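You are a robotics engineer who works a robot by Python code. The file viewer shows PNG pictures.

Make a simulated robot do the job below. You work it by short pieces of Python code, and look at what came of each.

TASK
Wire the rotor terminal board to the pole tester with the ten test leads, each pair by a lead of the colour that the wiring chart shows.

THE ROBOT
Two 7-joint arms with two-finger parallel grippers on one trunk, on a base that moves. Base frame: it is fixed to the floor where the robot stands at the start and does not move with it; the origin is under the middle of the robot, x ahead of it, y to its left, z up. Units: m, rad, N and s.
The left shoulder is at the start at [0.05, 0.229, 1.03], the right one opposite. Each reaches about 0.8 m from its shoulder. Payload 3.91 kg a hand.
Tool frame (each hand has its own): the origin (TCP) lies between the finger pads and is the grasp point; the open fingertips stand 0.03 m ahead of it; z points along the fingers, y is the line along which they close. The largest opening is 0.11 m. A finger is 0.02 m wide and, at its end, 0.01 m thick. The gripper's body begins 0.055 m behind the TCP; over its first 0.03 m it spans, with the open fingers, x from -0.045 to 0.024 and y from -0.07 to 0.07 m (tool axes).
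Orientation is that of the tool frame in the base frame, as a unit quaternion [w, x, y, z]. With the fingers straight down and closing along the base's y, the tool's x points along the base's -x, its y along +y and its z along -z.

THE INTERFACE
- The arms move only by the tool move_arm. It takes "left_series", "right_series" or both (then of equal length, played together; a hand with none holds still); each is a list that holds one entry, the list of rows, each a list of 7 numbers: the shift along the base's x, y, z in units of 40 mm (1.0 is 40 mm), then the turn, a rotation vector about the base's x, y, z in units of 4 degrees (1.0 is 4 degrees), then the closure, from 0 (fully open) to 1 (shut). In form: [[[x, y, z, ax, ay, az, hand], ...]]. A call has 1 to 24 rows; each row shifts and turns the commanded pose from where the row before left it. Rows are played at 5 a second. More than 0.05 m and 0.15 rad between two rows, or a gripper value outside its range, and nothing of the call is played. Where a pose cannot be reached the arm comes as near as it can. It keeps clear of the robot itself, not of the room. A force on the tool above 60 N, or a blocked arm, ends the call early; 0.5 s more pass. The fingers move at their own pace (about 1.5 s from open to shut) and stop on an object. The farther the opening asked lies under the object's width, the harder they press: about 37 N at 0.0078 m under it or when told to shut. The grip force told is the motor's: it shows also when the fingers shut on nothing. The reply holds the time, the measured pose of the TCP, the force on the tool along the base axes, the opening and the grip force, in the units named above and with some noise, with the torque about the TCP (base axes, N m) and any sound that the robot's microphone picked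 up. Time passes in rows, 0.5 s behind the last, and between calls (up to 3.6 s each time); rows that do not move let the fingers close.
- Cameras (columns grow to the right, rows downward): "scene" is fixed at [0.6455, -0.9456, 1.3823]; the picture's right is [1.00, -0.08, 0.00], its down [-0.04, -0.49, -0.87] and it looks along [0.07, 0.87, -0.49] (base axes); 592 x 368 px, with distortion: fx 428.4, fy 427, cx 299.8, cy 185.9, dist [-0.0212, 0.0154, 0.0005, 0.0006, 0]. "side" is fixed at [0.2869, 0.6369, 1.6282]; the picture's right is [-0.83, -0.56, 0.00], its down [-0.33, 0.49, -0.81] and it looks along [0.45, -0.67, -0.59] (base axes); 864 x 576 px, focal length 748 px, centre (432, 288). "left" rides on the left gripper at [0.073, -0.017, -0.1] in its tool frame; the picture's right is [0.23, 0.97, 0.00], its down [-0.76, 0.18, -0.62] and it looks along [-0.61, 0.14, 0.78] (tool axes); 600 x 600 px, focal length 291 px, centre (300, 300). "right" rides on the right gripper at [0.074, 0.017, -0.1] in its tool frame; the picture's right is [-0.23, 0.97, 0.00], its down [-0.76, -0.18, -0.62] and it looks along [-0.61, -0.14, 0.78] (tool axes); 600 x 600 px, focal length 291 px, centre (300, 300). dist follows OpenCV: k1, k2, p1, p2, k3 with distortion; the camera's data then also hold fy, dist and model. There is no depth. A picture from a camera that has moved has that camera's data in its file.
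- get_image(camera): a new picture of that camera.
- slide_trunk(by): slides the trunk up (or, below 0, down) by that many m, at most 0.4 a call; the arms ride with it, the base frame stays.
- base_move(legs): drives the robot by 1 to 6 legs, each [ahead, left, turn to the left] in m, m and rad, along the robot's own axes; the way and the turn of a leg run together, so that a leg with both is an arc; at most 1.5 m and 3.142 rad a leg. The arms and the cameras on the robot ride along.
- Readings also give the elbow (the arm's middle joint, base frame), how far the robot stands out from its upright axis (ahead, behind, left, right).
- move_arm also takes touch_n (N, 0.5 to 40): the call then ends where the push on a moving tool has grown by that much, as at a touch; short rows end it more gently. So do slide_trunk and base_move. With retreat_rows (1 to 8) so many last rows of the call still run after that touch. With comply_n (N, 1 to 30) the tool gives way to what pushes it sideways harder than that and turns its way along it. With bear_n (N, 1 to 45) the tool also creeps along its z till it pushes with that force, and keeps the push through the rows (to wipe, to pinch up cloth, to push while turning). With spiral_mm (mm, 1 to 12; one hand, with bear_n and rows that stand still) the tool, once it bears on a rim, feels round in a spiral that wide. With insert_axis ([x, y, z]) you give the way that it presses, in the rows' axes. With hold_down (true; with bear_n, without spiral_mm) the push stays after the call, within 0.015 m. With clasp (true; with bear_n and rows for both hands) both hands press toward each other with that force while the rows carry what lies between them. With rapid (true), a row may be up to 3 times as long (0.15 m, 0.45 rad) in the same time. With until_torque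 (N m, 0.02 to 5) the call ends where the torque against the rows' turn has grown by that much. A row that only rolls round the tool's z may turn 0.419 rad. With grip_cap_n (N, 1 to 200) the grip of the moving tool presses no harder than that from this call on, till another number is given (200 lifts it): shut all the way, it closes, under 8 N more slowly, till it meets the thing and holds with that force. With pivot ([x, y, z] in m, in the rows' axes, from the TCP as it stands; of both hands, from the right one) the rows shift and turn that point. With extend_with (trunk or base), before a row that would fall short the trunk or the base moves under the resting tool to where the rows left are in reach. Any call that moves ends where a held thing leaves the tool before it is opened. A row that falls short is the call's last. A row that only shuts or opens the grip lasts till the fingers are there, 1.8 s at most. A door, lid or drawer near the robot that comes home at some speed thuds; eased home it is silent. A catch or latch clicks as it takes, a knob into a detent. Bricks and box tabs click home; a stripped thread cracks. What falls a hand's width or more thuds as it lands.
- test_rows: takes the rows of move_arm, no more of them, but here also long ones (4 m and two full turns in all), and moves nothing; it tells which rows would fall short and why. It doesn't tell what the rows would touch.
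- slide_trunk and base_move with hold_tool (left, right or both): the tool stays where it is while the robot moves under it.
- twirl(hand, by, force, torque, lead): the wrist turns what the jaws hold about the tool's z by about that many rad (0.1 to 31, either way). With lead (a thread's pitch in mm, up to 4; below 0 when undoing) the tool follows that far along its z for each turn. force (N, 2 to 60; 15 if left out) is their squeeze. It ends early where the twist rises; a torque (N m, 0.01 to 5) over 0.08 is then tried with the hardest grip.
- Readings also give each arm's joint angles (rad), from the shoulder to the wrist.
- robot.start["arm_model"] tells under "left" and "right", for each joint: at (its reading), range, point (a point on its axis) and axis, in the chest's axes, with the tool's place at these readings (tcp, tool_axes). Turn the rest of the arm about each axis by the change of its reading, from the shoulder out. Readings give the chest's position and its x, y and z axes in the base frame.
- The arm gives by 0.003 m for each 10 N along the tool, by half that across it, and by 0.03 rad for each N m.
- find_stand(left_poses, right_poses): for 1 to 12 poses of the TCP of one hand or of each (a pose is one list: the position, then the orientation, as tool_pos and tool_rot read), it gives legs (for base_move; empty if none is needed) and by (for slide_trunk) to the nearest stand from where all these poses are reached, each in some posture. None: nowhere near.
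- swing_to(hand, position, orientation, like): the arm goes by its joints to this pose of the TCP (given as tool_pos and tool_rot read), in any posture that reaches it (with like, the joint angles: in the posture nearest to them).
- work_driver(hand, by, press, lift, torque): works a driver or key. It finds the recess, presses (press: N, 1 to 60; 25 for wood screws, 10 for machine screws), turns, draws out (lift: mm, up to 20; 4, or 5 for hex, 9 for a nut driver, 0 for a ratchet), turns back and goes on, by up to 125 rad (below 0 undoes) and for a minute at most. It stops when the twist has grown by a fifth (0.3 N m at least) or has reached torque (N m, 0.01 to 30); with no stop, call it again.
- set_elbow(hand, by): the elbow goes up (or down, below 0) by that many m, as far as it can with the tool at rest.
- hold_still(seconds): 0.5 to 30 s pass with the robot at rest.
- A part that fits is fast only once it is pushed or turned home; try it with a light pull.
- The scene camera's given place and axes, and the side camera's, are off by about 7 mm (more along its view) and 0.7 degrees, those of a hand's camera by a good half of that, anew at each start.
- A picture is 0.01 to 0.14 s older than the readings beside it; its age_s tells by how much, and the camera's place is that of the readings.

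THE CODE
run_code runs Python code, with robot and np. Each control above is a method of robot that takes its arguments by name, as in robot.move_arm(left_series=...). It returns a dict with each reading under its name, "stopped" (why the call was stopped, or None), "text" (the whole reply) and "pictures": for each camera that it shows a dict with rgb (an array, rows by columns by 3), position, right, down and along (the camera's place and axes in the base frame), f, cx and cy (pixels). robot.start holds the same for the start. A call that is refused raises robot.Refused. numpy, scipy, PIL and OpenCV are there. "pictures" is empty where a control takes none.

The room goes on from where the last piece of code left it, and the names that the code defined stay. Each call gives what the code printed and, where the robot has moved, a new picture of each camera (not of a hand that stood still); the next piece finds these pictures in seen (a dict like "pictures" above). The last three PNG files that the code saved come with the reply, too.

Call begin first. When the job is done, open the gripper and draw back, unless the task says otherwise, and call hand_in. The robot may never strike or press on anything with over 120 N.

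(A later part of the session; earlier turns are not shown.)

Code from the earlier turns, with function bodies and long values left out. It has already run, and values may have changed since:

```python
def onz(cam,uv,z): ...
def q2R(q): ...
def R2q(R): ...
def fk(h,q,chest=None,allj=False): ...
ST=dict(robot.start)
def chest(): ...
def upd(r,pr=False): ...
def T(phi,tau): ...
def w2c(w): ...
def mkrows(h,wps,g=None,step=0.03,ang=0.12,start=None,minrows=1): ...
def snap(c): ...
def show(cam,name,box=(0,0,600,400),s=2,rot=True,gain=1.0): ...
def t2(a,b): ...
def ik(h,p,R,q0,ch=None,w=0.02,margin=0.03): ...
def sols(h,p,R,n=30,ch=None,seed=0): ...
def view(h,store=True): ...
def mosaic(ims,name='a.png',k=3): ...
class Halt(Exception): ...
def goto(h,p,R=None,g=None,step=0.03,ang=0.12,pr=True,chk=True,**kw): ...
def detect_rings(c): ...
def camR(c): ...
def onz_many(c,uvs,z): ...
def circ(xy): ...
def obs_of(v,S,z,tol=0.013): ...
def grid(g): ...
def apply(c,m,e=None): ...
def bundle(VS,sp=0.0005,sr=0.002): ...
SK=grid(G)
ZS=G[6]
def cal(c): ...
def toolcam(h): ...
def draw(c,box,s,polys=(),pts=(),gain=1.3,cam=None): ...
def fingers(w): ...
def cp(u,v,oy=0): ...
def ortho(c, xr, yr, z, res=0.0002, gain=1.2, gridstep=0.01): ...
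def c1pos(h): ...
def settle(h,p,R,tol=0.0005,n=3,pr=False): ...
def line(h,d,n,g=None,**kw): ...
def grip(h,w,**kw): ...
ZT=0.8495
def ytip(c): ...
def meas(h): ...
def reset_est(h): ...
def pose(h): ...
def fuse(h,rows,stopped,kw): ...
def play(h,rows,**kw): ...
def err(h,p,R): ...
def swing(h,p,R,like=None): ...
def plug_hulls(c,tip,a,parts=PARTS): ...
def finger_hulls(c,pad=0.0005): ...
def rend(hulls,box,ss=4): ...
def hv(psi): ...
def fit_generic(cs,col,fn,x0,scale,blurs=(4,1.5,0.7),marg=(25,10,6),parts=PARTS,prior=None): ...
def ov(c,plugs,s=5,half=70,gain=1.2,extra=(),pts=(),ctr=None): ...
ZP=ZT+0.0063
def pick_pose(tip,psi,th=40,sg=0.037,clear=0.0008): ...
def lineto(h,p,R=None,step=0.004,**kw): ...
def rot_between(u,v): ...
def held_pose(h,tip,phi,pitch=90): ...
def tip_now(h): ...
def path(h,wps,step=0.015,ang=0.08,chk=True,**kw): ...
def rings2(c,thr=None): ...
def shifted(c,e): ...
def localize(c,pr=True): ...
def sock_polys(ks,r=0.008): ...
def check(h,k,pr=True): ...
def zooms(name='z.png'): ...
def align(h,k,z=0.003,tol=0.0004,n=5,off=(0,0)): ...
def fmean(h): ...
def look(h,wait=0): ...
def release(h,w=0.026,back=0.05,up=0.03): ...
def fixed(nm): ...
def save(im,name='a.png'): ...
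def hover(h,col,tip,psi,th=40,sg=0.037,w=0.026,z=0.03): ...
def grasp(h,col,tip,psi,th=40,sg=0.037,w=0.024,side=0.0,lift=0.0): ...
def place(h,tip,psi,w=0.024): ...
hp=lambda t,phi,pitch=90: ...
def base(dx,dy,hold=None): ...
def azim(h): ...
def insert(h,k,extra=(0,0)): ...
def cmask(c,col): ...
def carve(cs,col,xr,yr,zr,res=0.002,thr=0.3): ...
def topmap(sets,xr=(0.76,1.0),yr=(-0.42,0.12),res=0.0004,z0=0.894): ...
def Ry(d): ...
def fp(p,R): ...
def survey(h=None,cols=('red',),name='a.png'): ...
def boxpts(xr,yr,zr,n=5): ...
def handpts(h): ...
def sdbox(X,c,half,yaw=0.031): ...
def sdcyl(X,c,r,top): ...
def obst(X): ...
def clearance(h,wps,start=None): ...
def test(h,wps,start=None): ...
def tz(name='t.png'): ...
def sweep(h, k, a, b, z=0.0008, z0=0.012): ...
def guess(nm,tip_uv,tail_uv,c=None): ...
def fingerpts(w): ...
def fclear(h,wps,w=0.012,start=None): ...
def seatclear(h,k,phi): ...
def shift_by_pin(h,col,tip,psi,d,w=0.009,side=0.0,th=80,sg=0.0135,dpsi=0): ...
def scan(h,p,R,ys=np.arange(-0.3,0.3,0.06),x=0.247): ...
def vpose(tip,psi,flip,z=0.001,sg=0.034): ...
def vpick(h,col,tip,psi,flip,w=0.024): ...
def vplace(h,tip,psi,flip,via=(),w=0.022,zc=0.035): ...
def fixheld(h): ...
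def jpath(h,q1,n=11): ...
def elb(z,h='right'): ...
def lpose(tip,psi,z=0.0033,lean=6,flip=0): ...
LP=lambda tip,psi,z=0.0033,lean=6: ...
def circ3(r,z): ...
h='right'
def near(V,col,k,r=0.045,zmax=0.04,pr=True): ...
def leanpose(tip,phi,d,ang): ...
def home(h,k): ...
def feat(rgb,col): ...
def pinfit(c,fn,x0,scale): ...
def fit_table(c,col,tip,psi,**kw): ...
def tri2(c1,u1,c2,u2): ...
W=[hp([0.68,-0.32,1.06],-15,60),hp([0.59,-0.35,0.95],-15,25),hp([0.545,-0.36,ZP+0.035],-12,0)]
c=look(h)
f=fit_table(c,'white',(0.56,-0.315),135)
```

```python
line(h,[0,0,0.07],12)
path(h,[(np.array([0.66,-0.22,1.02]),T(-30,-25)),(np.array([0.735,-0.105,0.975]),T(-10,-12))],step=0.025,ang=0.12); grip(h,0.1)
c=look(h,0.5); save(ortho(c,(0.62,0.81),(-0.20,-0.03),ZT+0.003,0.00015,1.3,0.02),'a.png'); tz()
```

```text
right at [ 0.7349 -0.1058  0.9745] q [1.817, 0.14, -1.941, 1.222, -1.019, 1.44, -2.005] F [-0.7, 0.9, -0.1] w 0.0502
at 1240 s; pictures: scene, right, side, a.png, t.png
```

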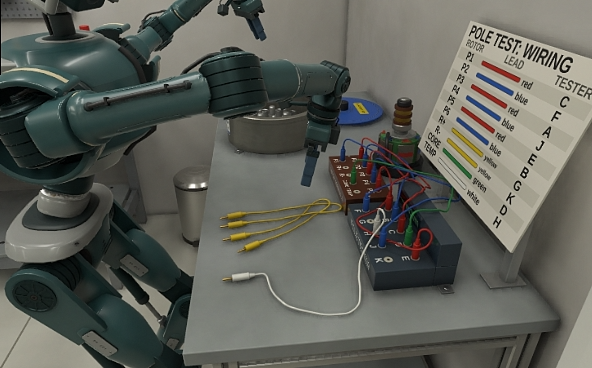

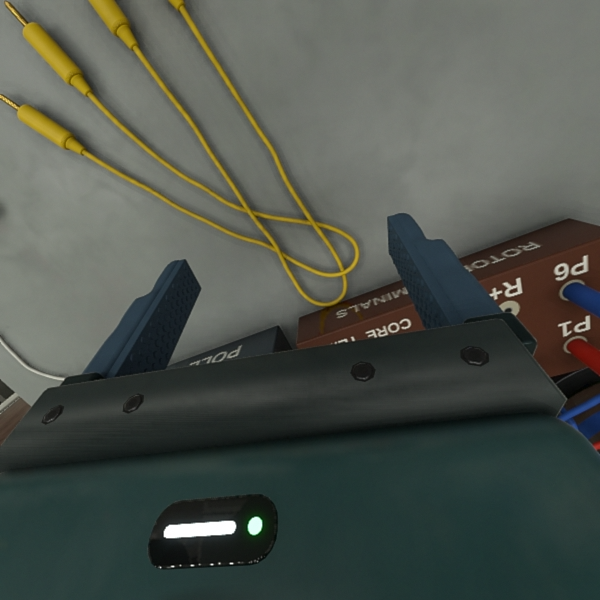

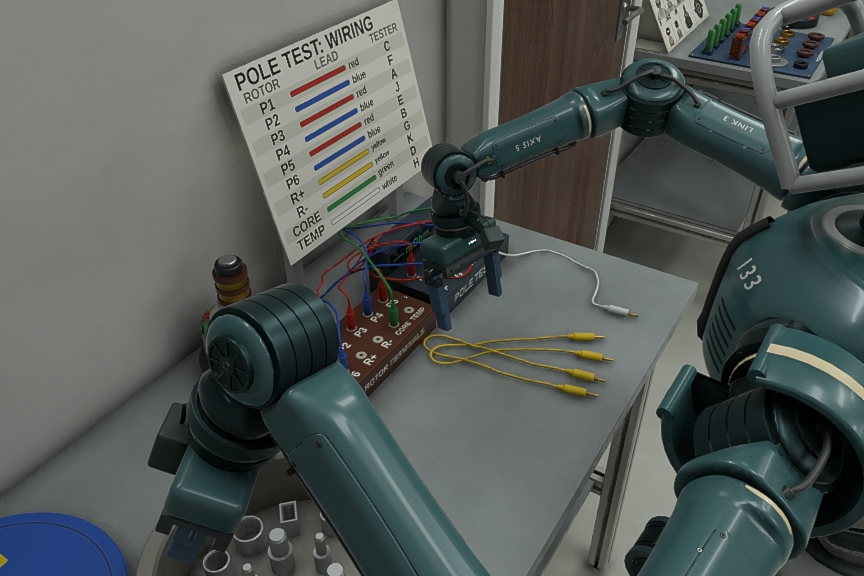

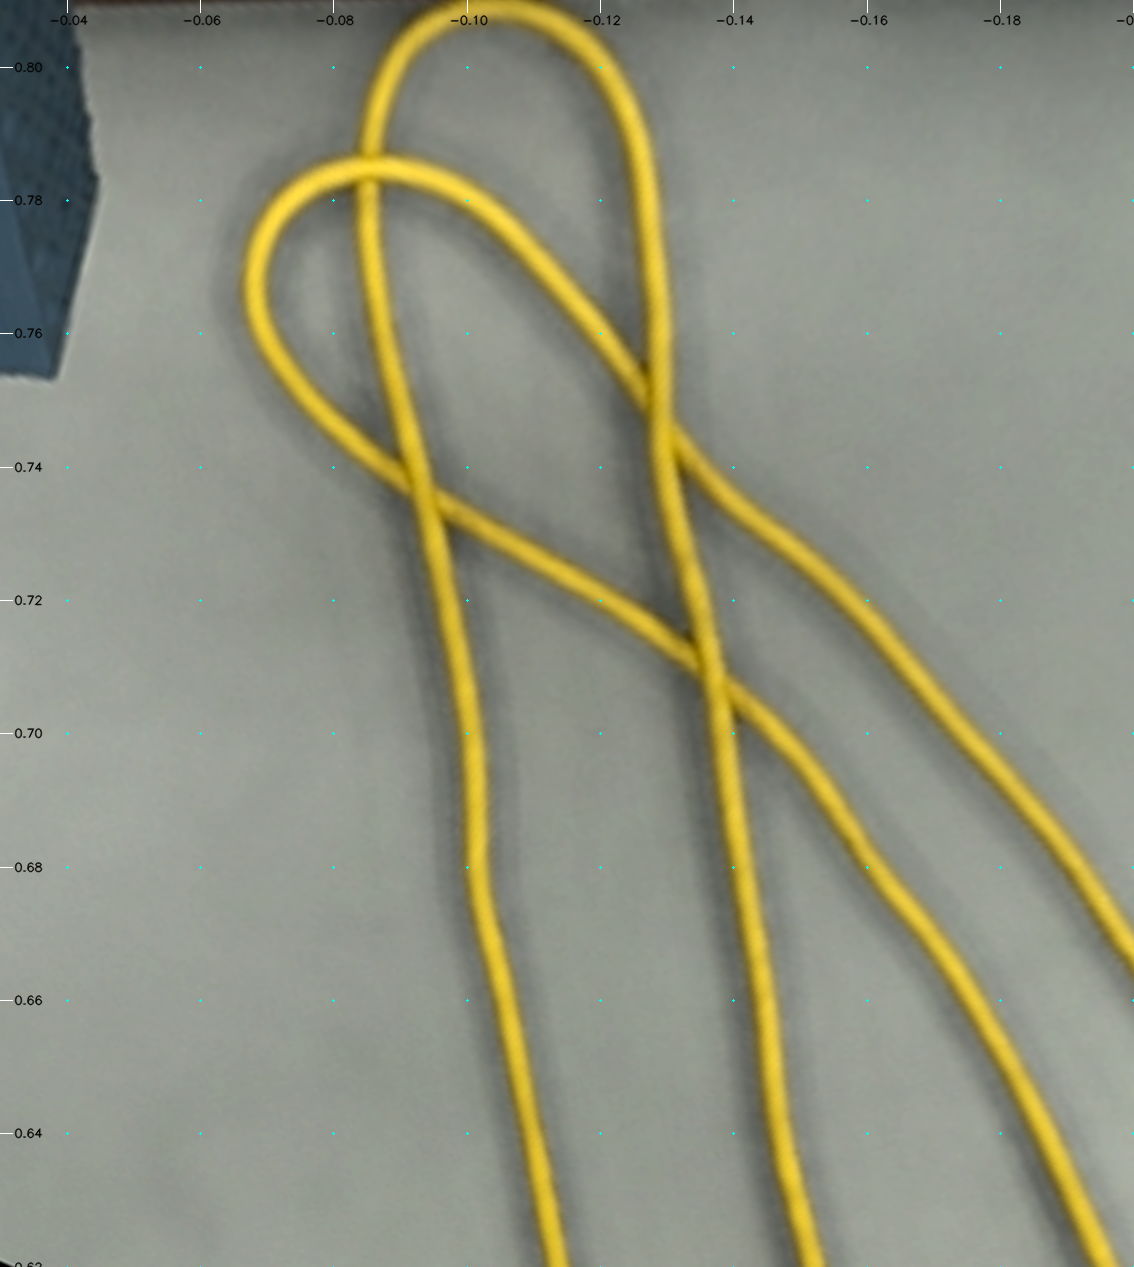

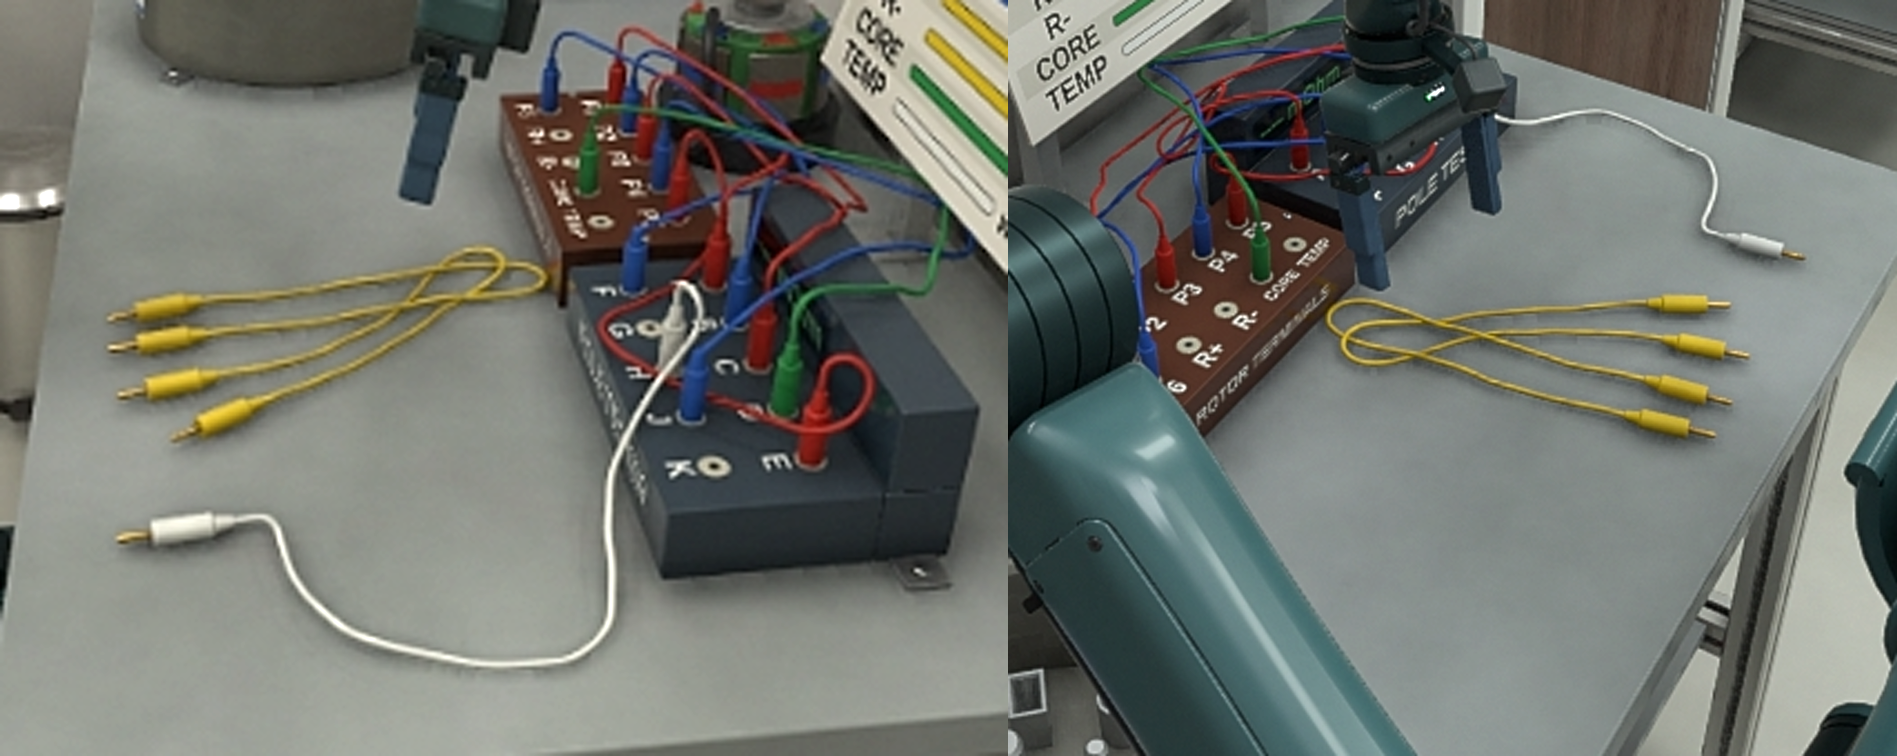

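```python
Y1a=guess('side',(606,381),(565,371)); Y1b=guess('side',(598,395.5),(556,386)); Y2n=guess('side',(614,360),(573,352)); Y2f=guess('side',(606,337.5),(567,336))
tip,psi=Y1a; p,R=pick_pose(tip,psi); print(test(h,[(p+[0,0,0.08],R),(p,R)]))
path(h,[(np.array([0.66,-0.14,1.0]),T(0,-35)),(p+[0,0,0.08],R)],step=0.025,ang=0.1); print(ST[h+'_elbow'])
tip,psi,im=hover(h,'yellow',tip,psi); save(im,'i.png'); print(ST[h+'_joint angles'])
```

```text
guess [ 0.5306 -0.169   0.8558] -166.9219639112571 0.06159225159198582
guess [ 0.528  -0.1345  0.8558] -164.9752531996782 0.06148284040566807
guess [ 0.5392 -0.2187  0.8558] -163.4821618332342 0.06271806394047734
guess [ 0.5709 -0.2612  0.8558] -149.87946731333645 0.06133889912452158
every row is in reach
right at [ 0.5831 -0.1554  0.9577] q [1.679, 0.237, -1.941, 1.477, -0.726, 1.773, -2.225] F [0.0, 0.1, 1.4] w 0.1001
[0.6042, -0.3769, 1.173]
plug [ 0.5317 -0.1707  0.8558] -168.7 q 0.053
[1.58, 0.218, -1.976, 1.426, -0.81, 1.728, -2.267]
at 1244 s; pictures: scene, right, side, i.png
```

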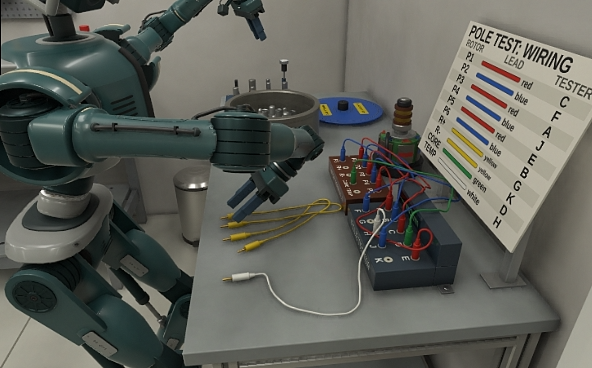

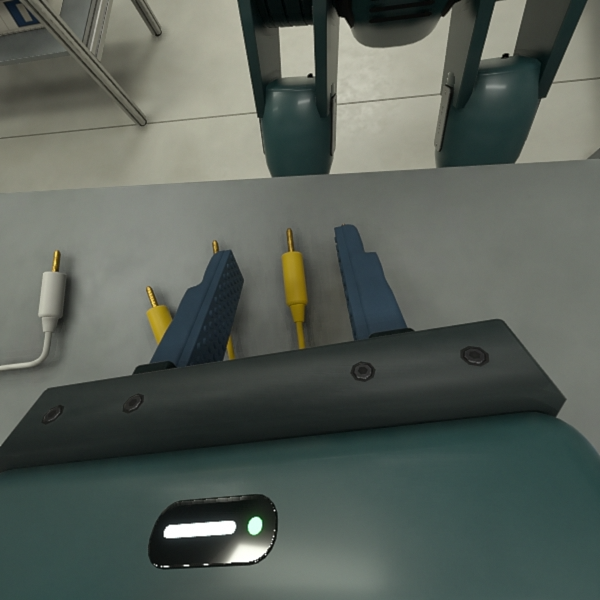

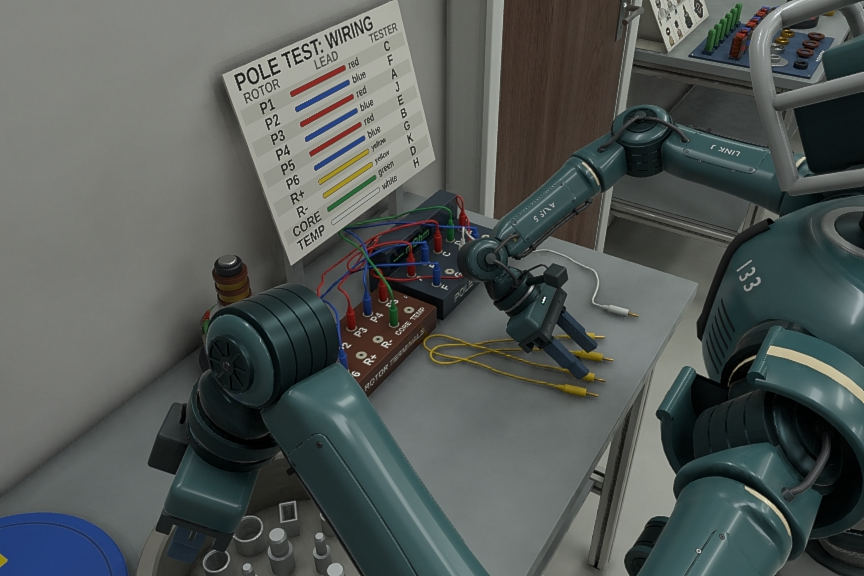

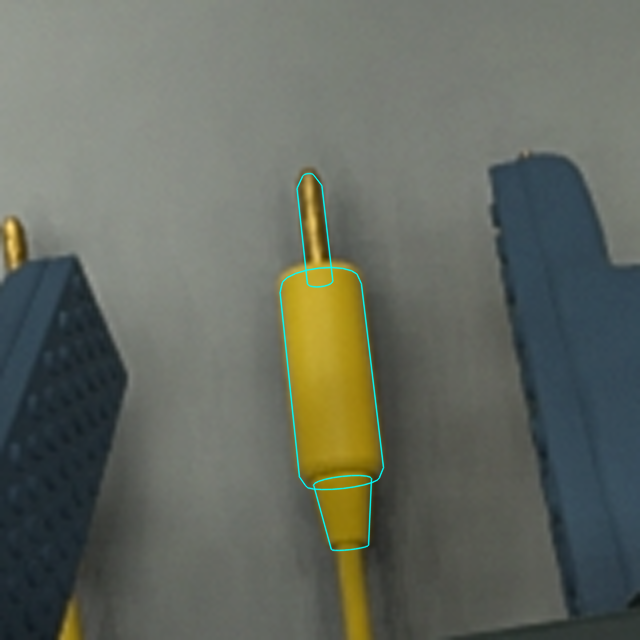

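```python
im=grasp(h,'yellow',tip,psi,lift=0.05); fixheld(h); save(im,'i.png')
k='Rm'
for ph in (-10,0,10): print(ph,seatclear(h,k,ph))
W=[hp([0.57,-0.14,0.98],8,30),hp([0.66,-0.02,1.05],0,70),hp([0.76,0.02,1.04],0,90),hp(SK[k]+[-0.015,0,0.08],0)]
print(test(h,W+[hp(SK[k]+[0,0,-0.018],0)]))
path(h,W,step=0.01); tz()
```

```text
held {'tip': array([0.0179, 0.0004, 0.0551]), 'a': array([0.6426, 0.0171, 0.766 ]), 'col': 'yellow'} w 0.0109 q 0.01 c1 height 1.0 F [0.8, 0.3, 0.5]
-10 ((0.0116, 'CORE', 0), (0.05, 'plugP6', 0))
0 ((0.0101, 'CORE', 0), (0.0592, 'plugP6', 0))
10 ((0.0073, 'CORE', 0), (0.0556, 'plugCORE', 0))
every row is in reach
right at [ 0.8065 -0.0237  1.028 ] q [2.073, -0.101, -2.133, 1.412, -1.707, 1.014, -1.527] F [-0.2, -0.1, 0.3] w 0.0109
at 1264 s; pictures: scene, right, side, i.png, t.png
```

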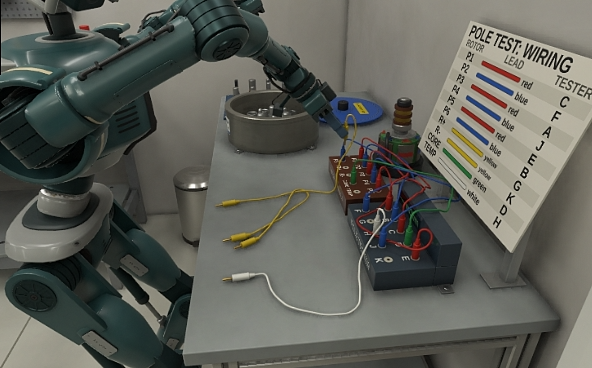

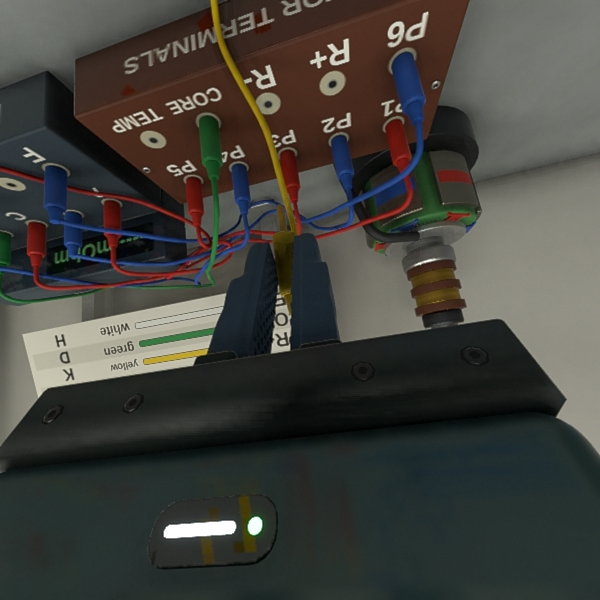

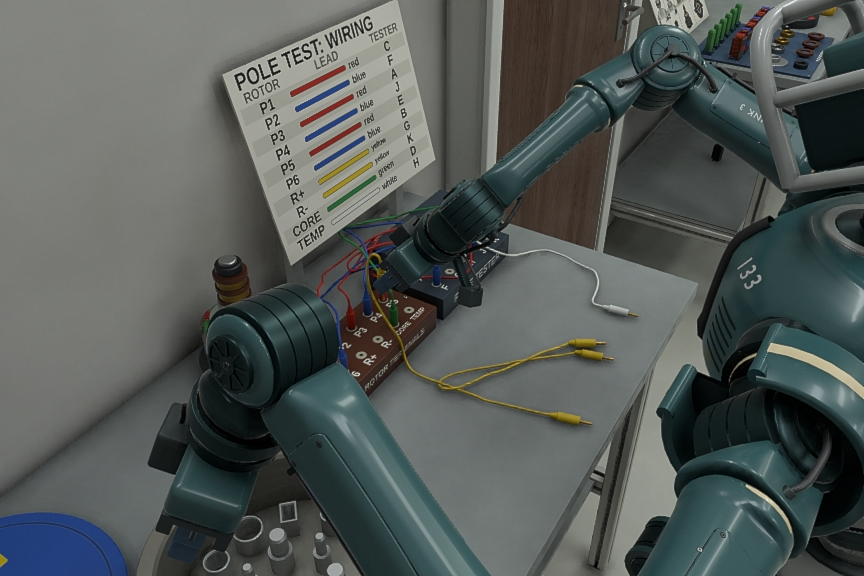

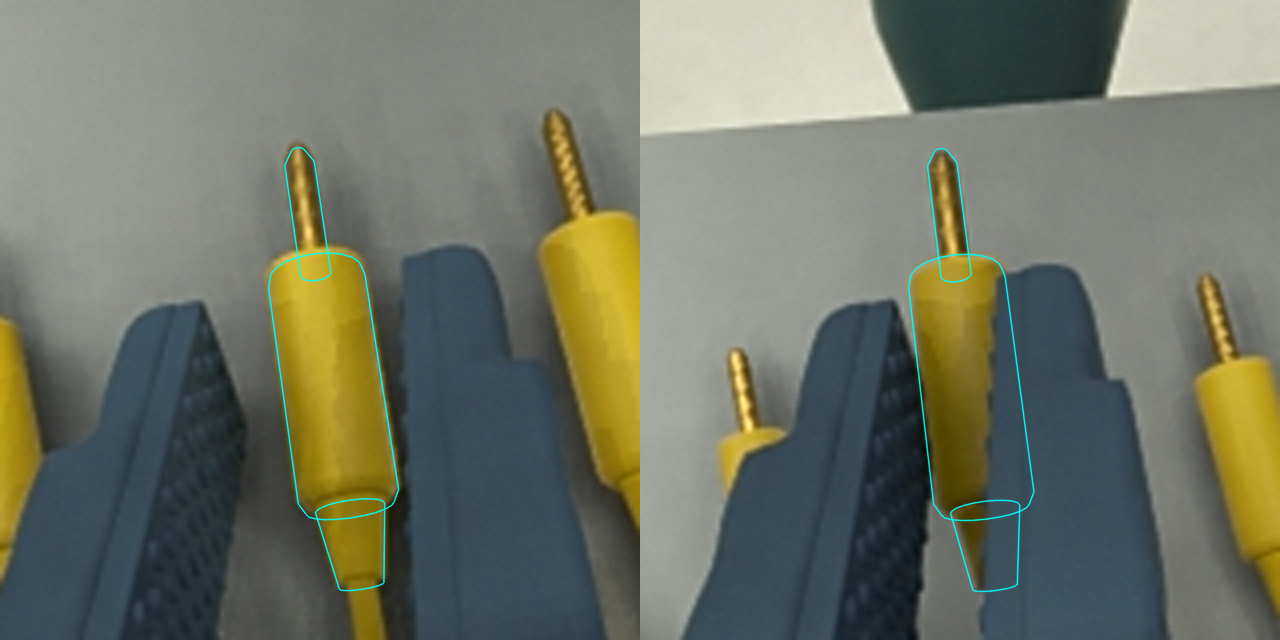

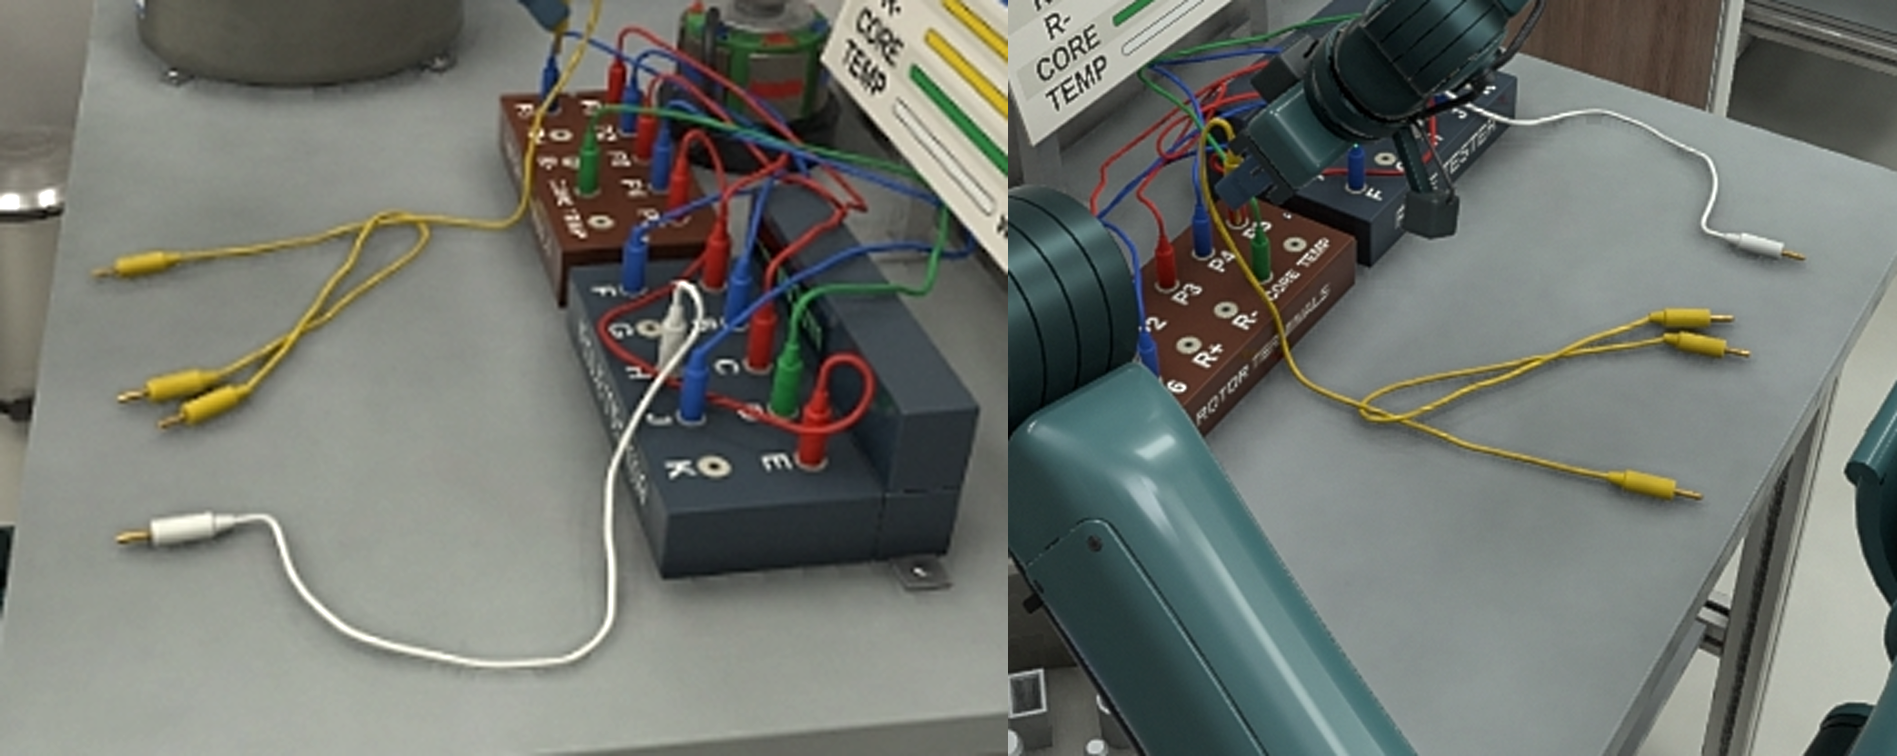

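```python
base(0,0.06,hold='right')
path(h,[hp([0.77,0.06,1.0],-25),hp([0.74,0.10,0.97],-35)],step=0.008); tz()
```

```text
base [0.2478, -0.038, 0.005] chest [0.247, -0.0388, 1.1499] R [ 0.805  -0.0249  1.0275] L [0.6251 0.5112 1.1685] None
Traceback (most recent call last):
  File "code147", line 2, in <module>
    path(h,[hp([0.77,0.06,1.0],-25),hp([0.74,0.10,0.97],-35)],step=0.008); tz()
    ~~~~^^^^^^^^^^^^^^^^^^^^^^^^^^^^^^^^^^^^^^^^^^^^^^^^^^^^^^^^^^^^^^^^^
  File "code22", line 17, in path
    if 'every row is in reach' not in t: raise Halt(t)
                                         ^^^^^^^^^^^^^
Halt: right hand would fall short: row 5 (row 5: joint 2 at its end (1 is at the shoulder); short by 0.009 m and 0.017 rad; no clear posture reaches the last pose from here; it does with the base 0.071 m ahead and 0.071 to the left; it does with the tool turned by [0.157, 0.209, 0.0] rad about the base axes; with extend_with the robot looks for a place from which the rows are in reach)
at 1268 s; pictures: scene, left, side
```

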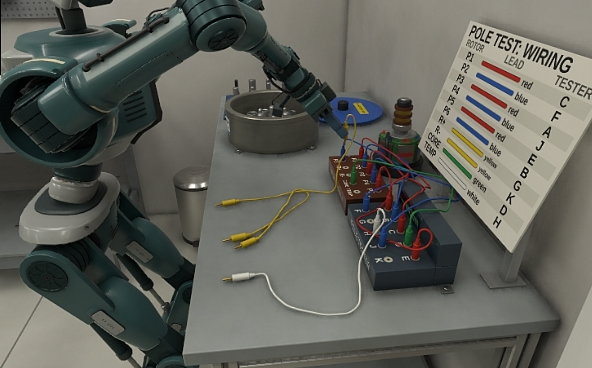

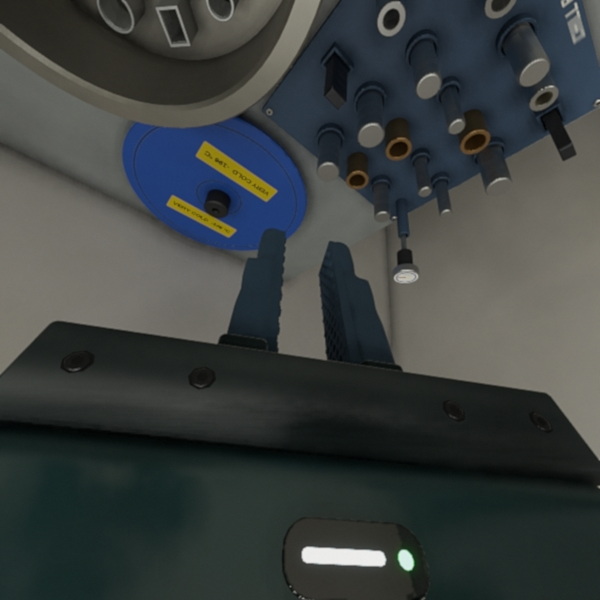

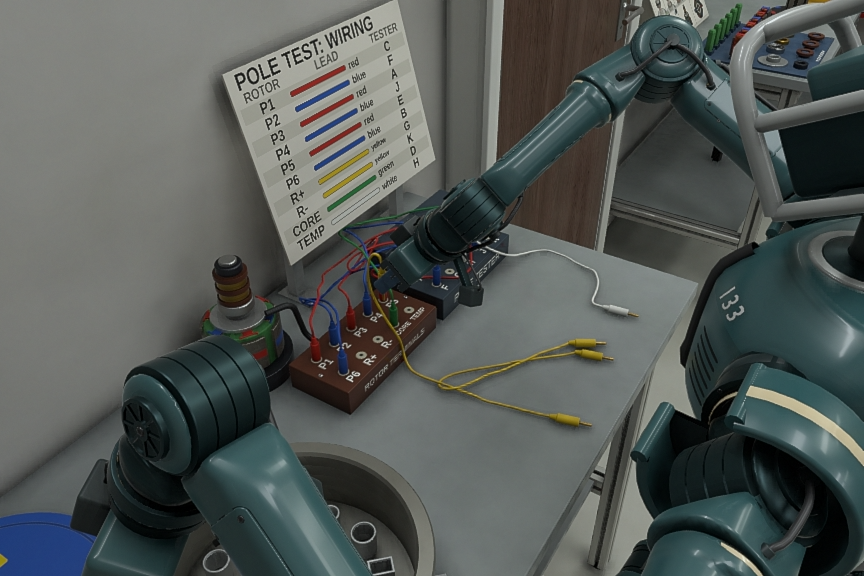

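```python
base(0,0.08,hold='right')
W=[leanpose([0.76,0.05,1.02],-15,(0,-1),20),leanpose([0.76,0.07,1.02],-15,(0,-1),45)]
print(test(h,W)); path(h,W,step=0.008,ang=0.05); tz()
```

```text
base [0.2487, 0.0432, -0.004] chest [0.2466, 0.0431, 1.1498] R [ 0.8057 -0.0239  1.0295] L [0.6238 0.5929 1.1672] None
every row is in reach
right at [0.7391 0.0355 1.0608] q [2.082, 0.511, -2.014, 2.037, -2.114, 0.75, -0.716] F [0.2, -0.1, 0.2] w 0.0109
at 1276 s; pictures: scene, right, left, side, t.png
```

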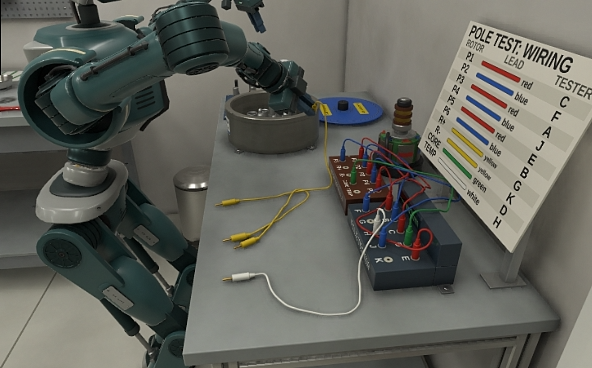

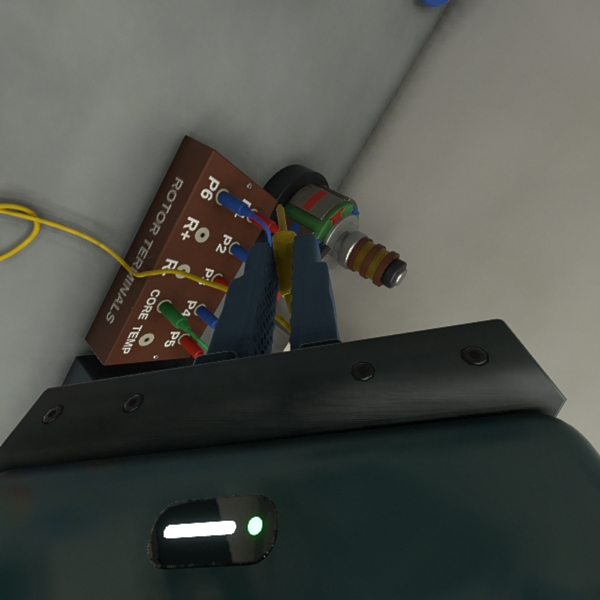

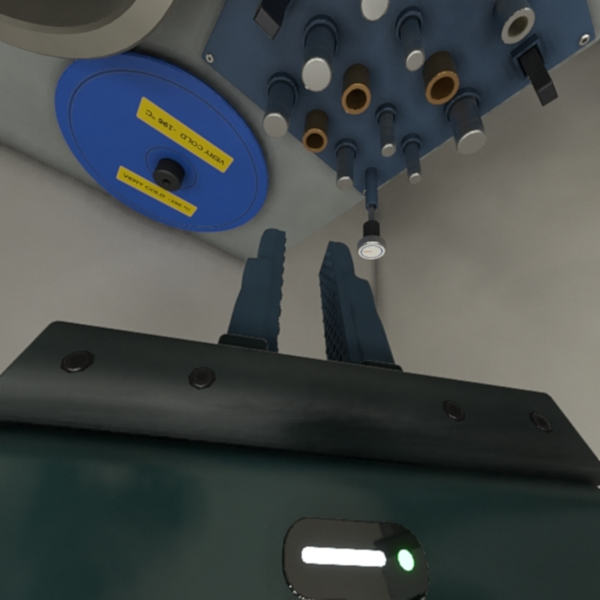

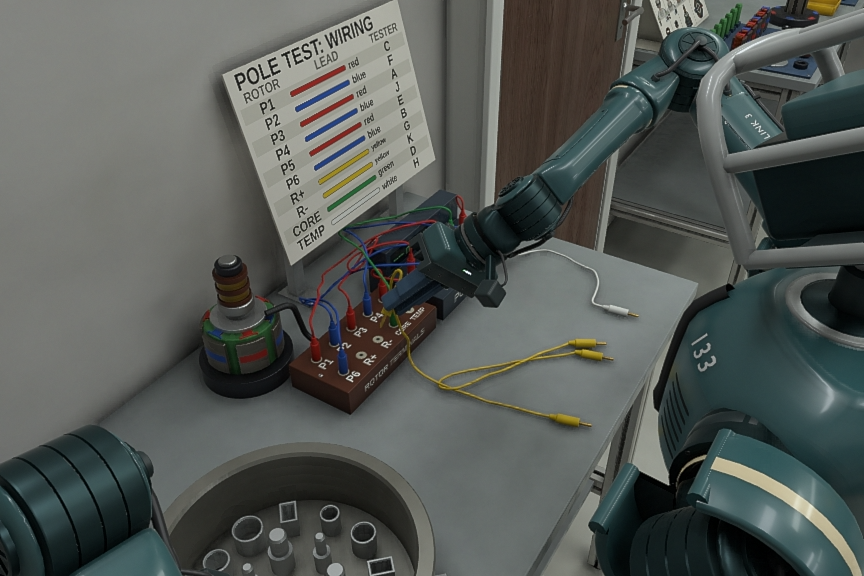

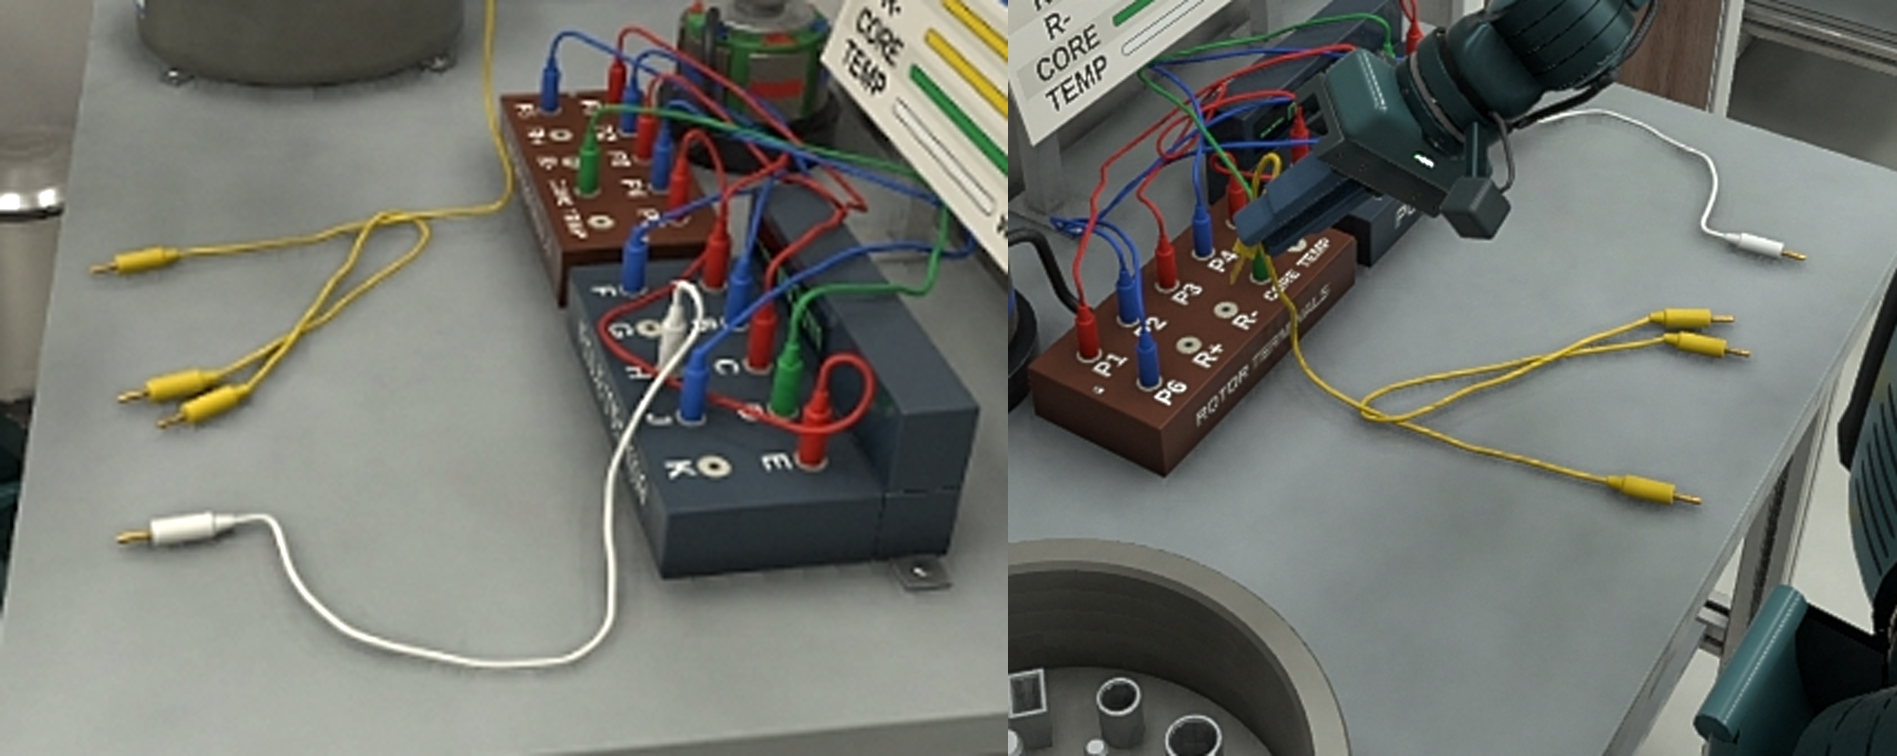

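```python
W=[leanpose([0.82,0.05,1.13],-15,(0,-1),45),leanpose([0.84,0.03,1.02],-15,(0,-1),40),leanpose([0.842,0.01,ZS+0.05],-12,(0,-1),22)]
print(test(h,W),fclear(h,W)); path(h,W,step=0.008,ang=0.05); tz()
```

```text
every row is in reach (0.0539, 'P6', 2)
right at [ 0.8205 -0.0059  0.9942] q [2.021, 0.335, -2.201, 1.714, -1.983, 0.773, -1.143] F [-1.2, -0.1, -0.1] w 0.0109
at 1285 s; pictures: scene, right, side, t.png
```

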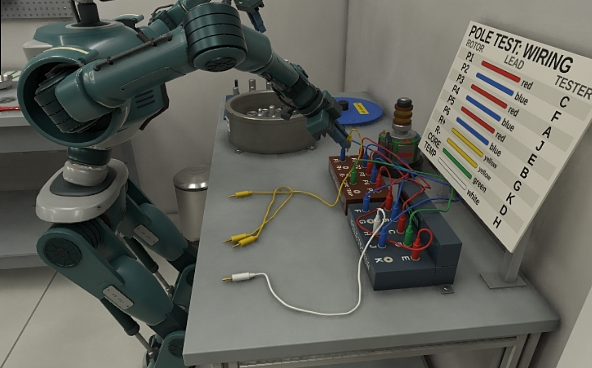

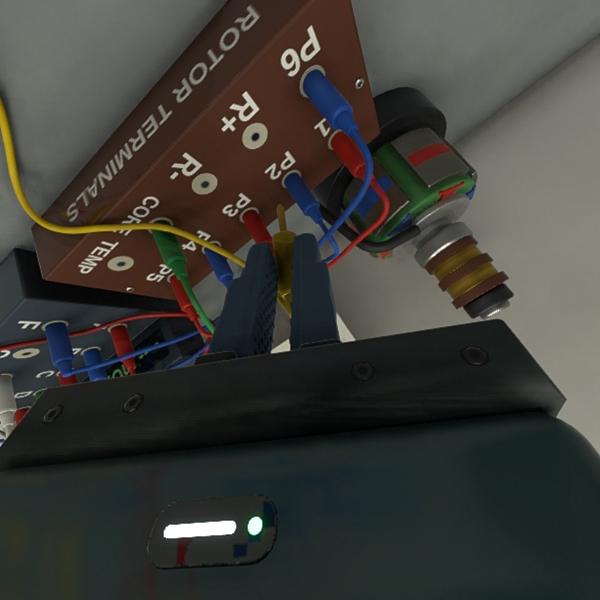

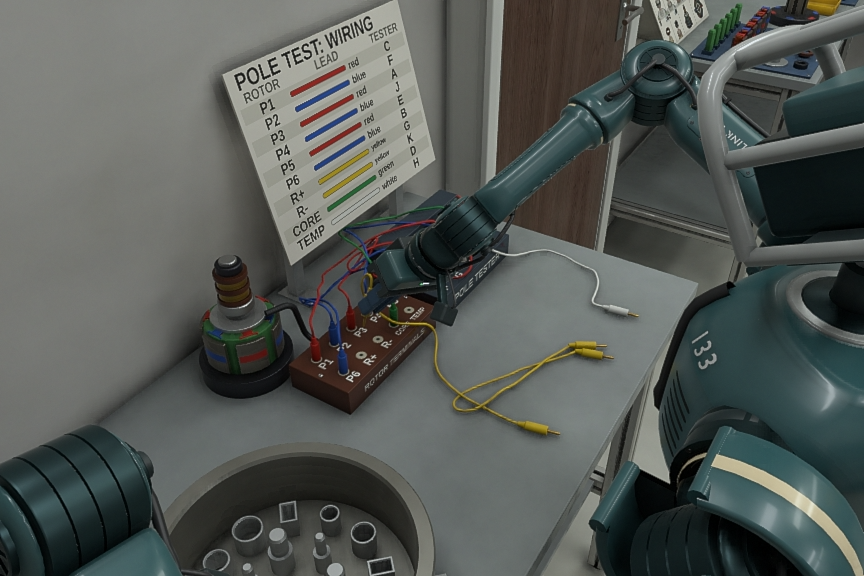

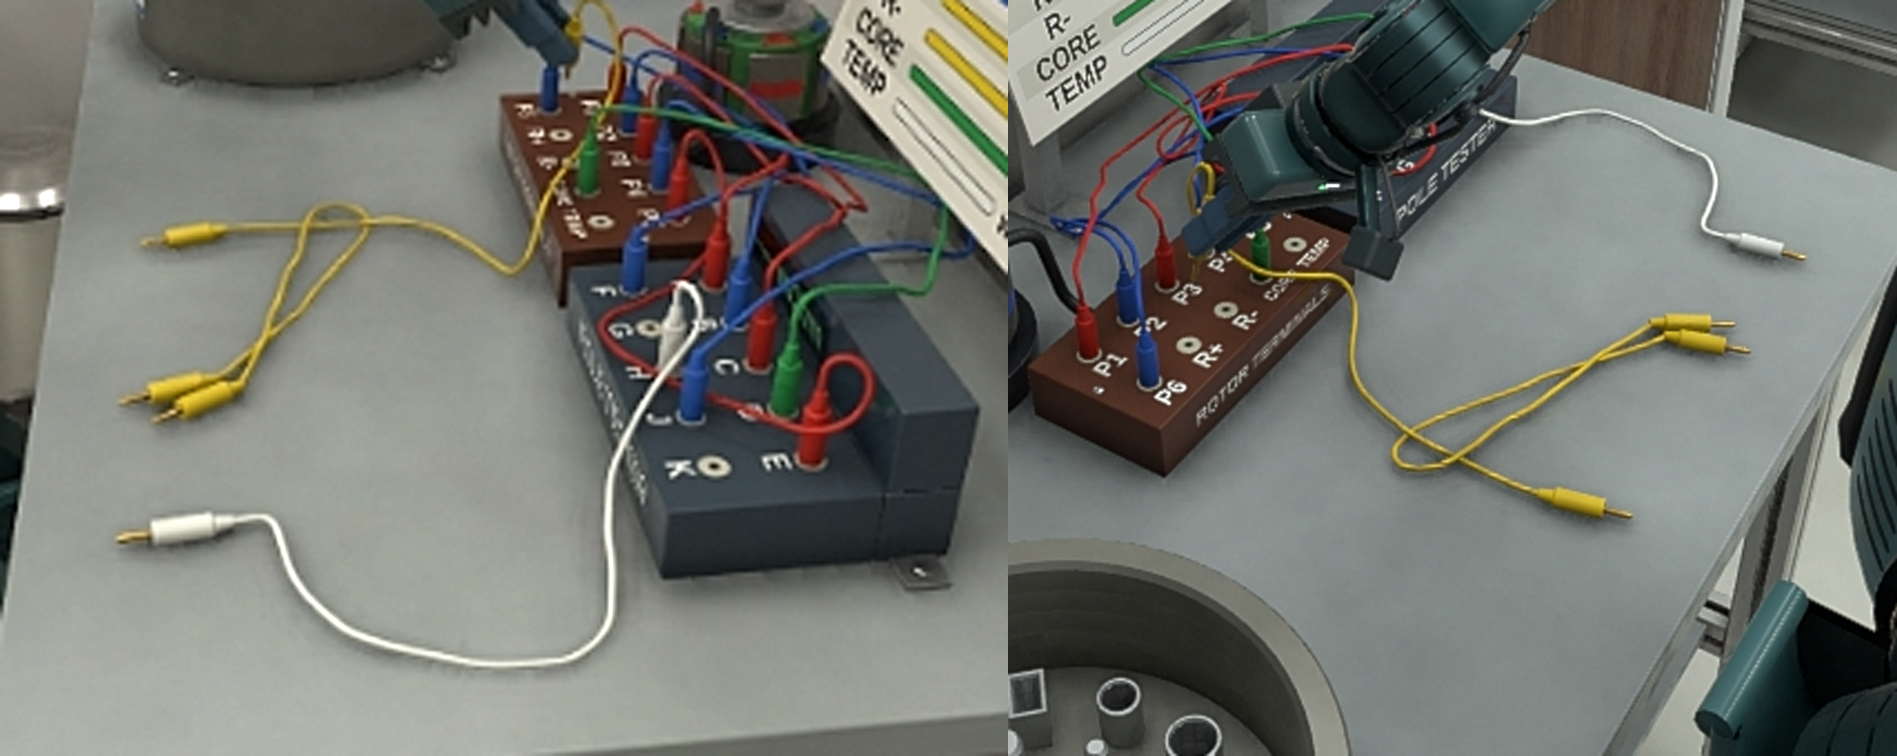

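```python
W=[leanpose(SK[k]+[0,0.018,0.014],-12,(0,-1),10),hp(SK[k]+[0,0.004,0.008],-12)]
print(fclear(h,W)); path(h,W,step=0.005,ang=0.04,touch_n=4)
c,t,a,im=check(h,k); save(im,'i.png'); zooms()
```

```text
(0.0251, 'CORE', 1)
right at [ 0.8212 -0.0156  0.9553] q [1.929, 0.188, -2.201, 1.611, -1.991, 1.073, -1.314] F [-0.7, 0.3, 0.2] w 0.0109
loc ['Rp', 'Rm', 'TEMP', 'G'] d mm [-1.2 -0.5 -0.1] deg [-0.14  0.01  0.05] rms px 0.05
tip-socket mm [-1.2  3.   7.6] axis [-0.    -0.004 -1.   ] F [-0.7, 0.3, 0.2] w 0.0109
at 1293 s; pictures: scene, right, side, i.png, z.png
```

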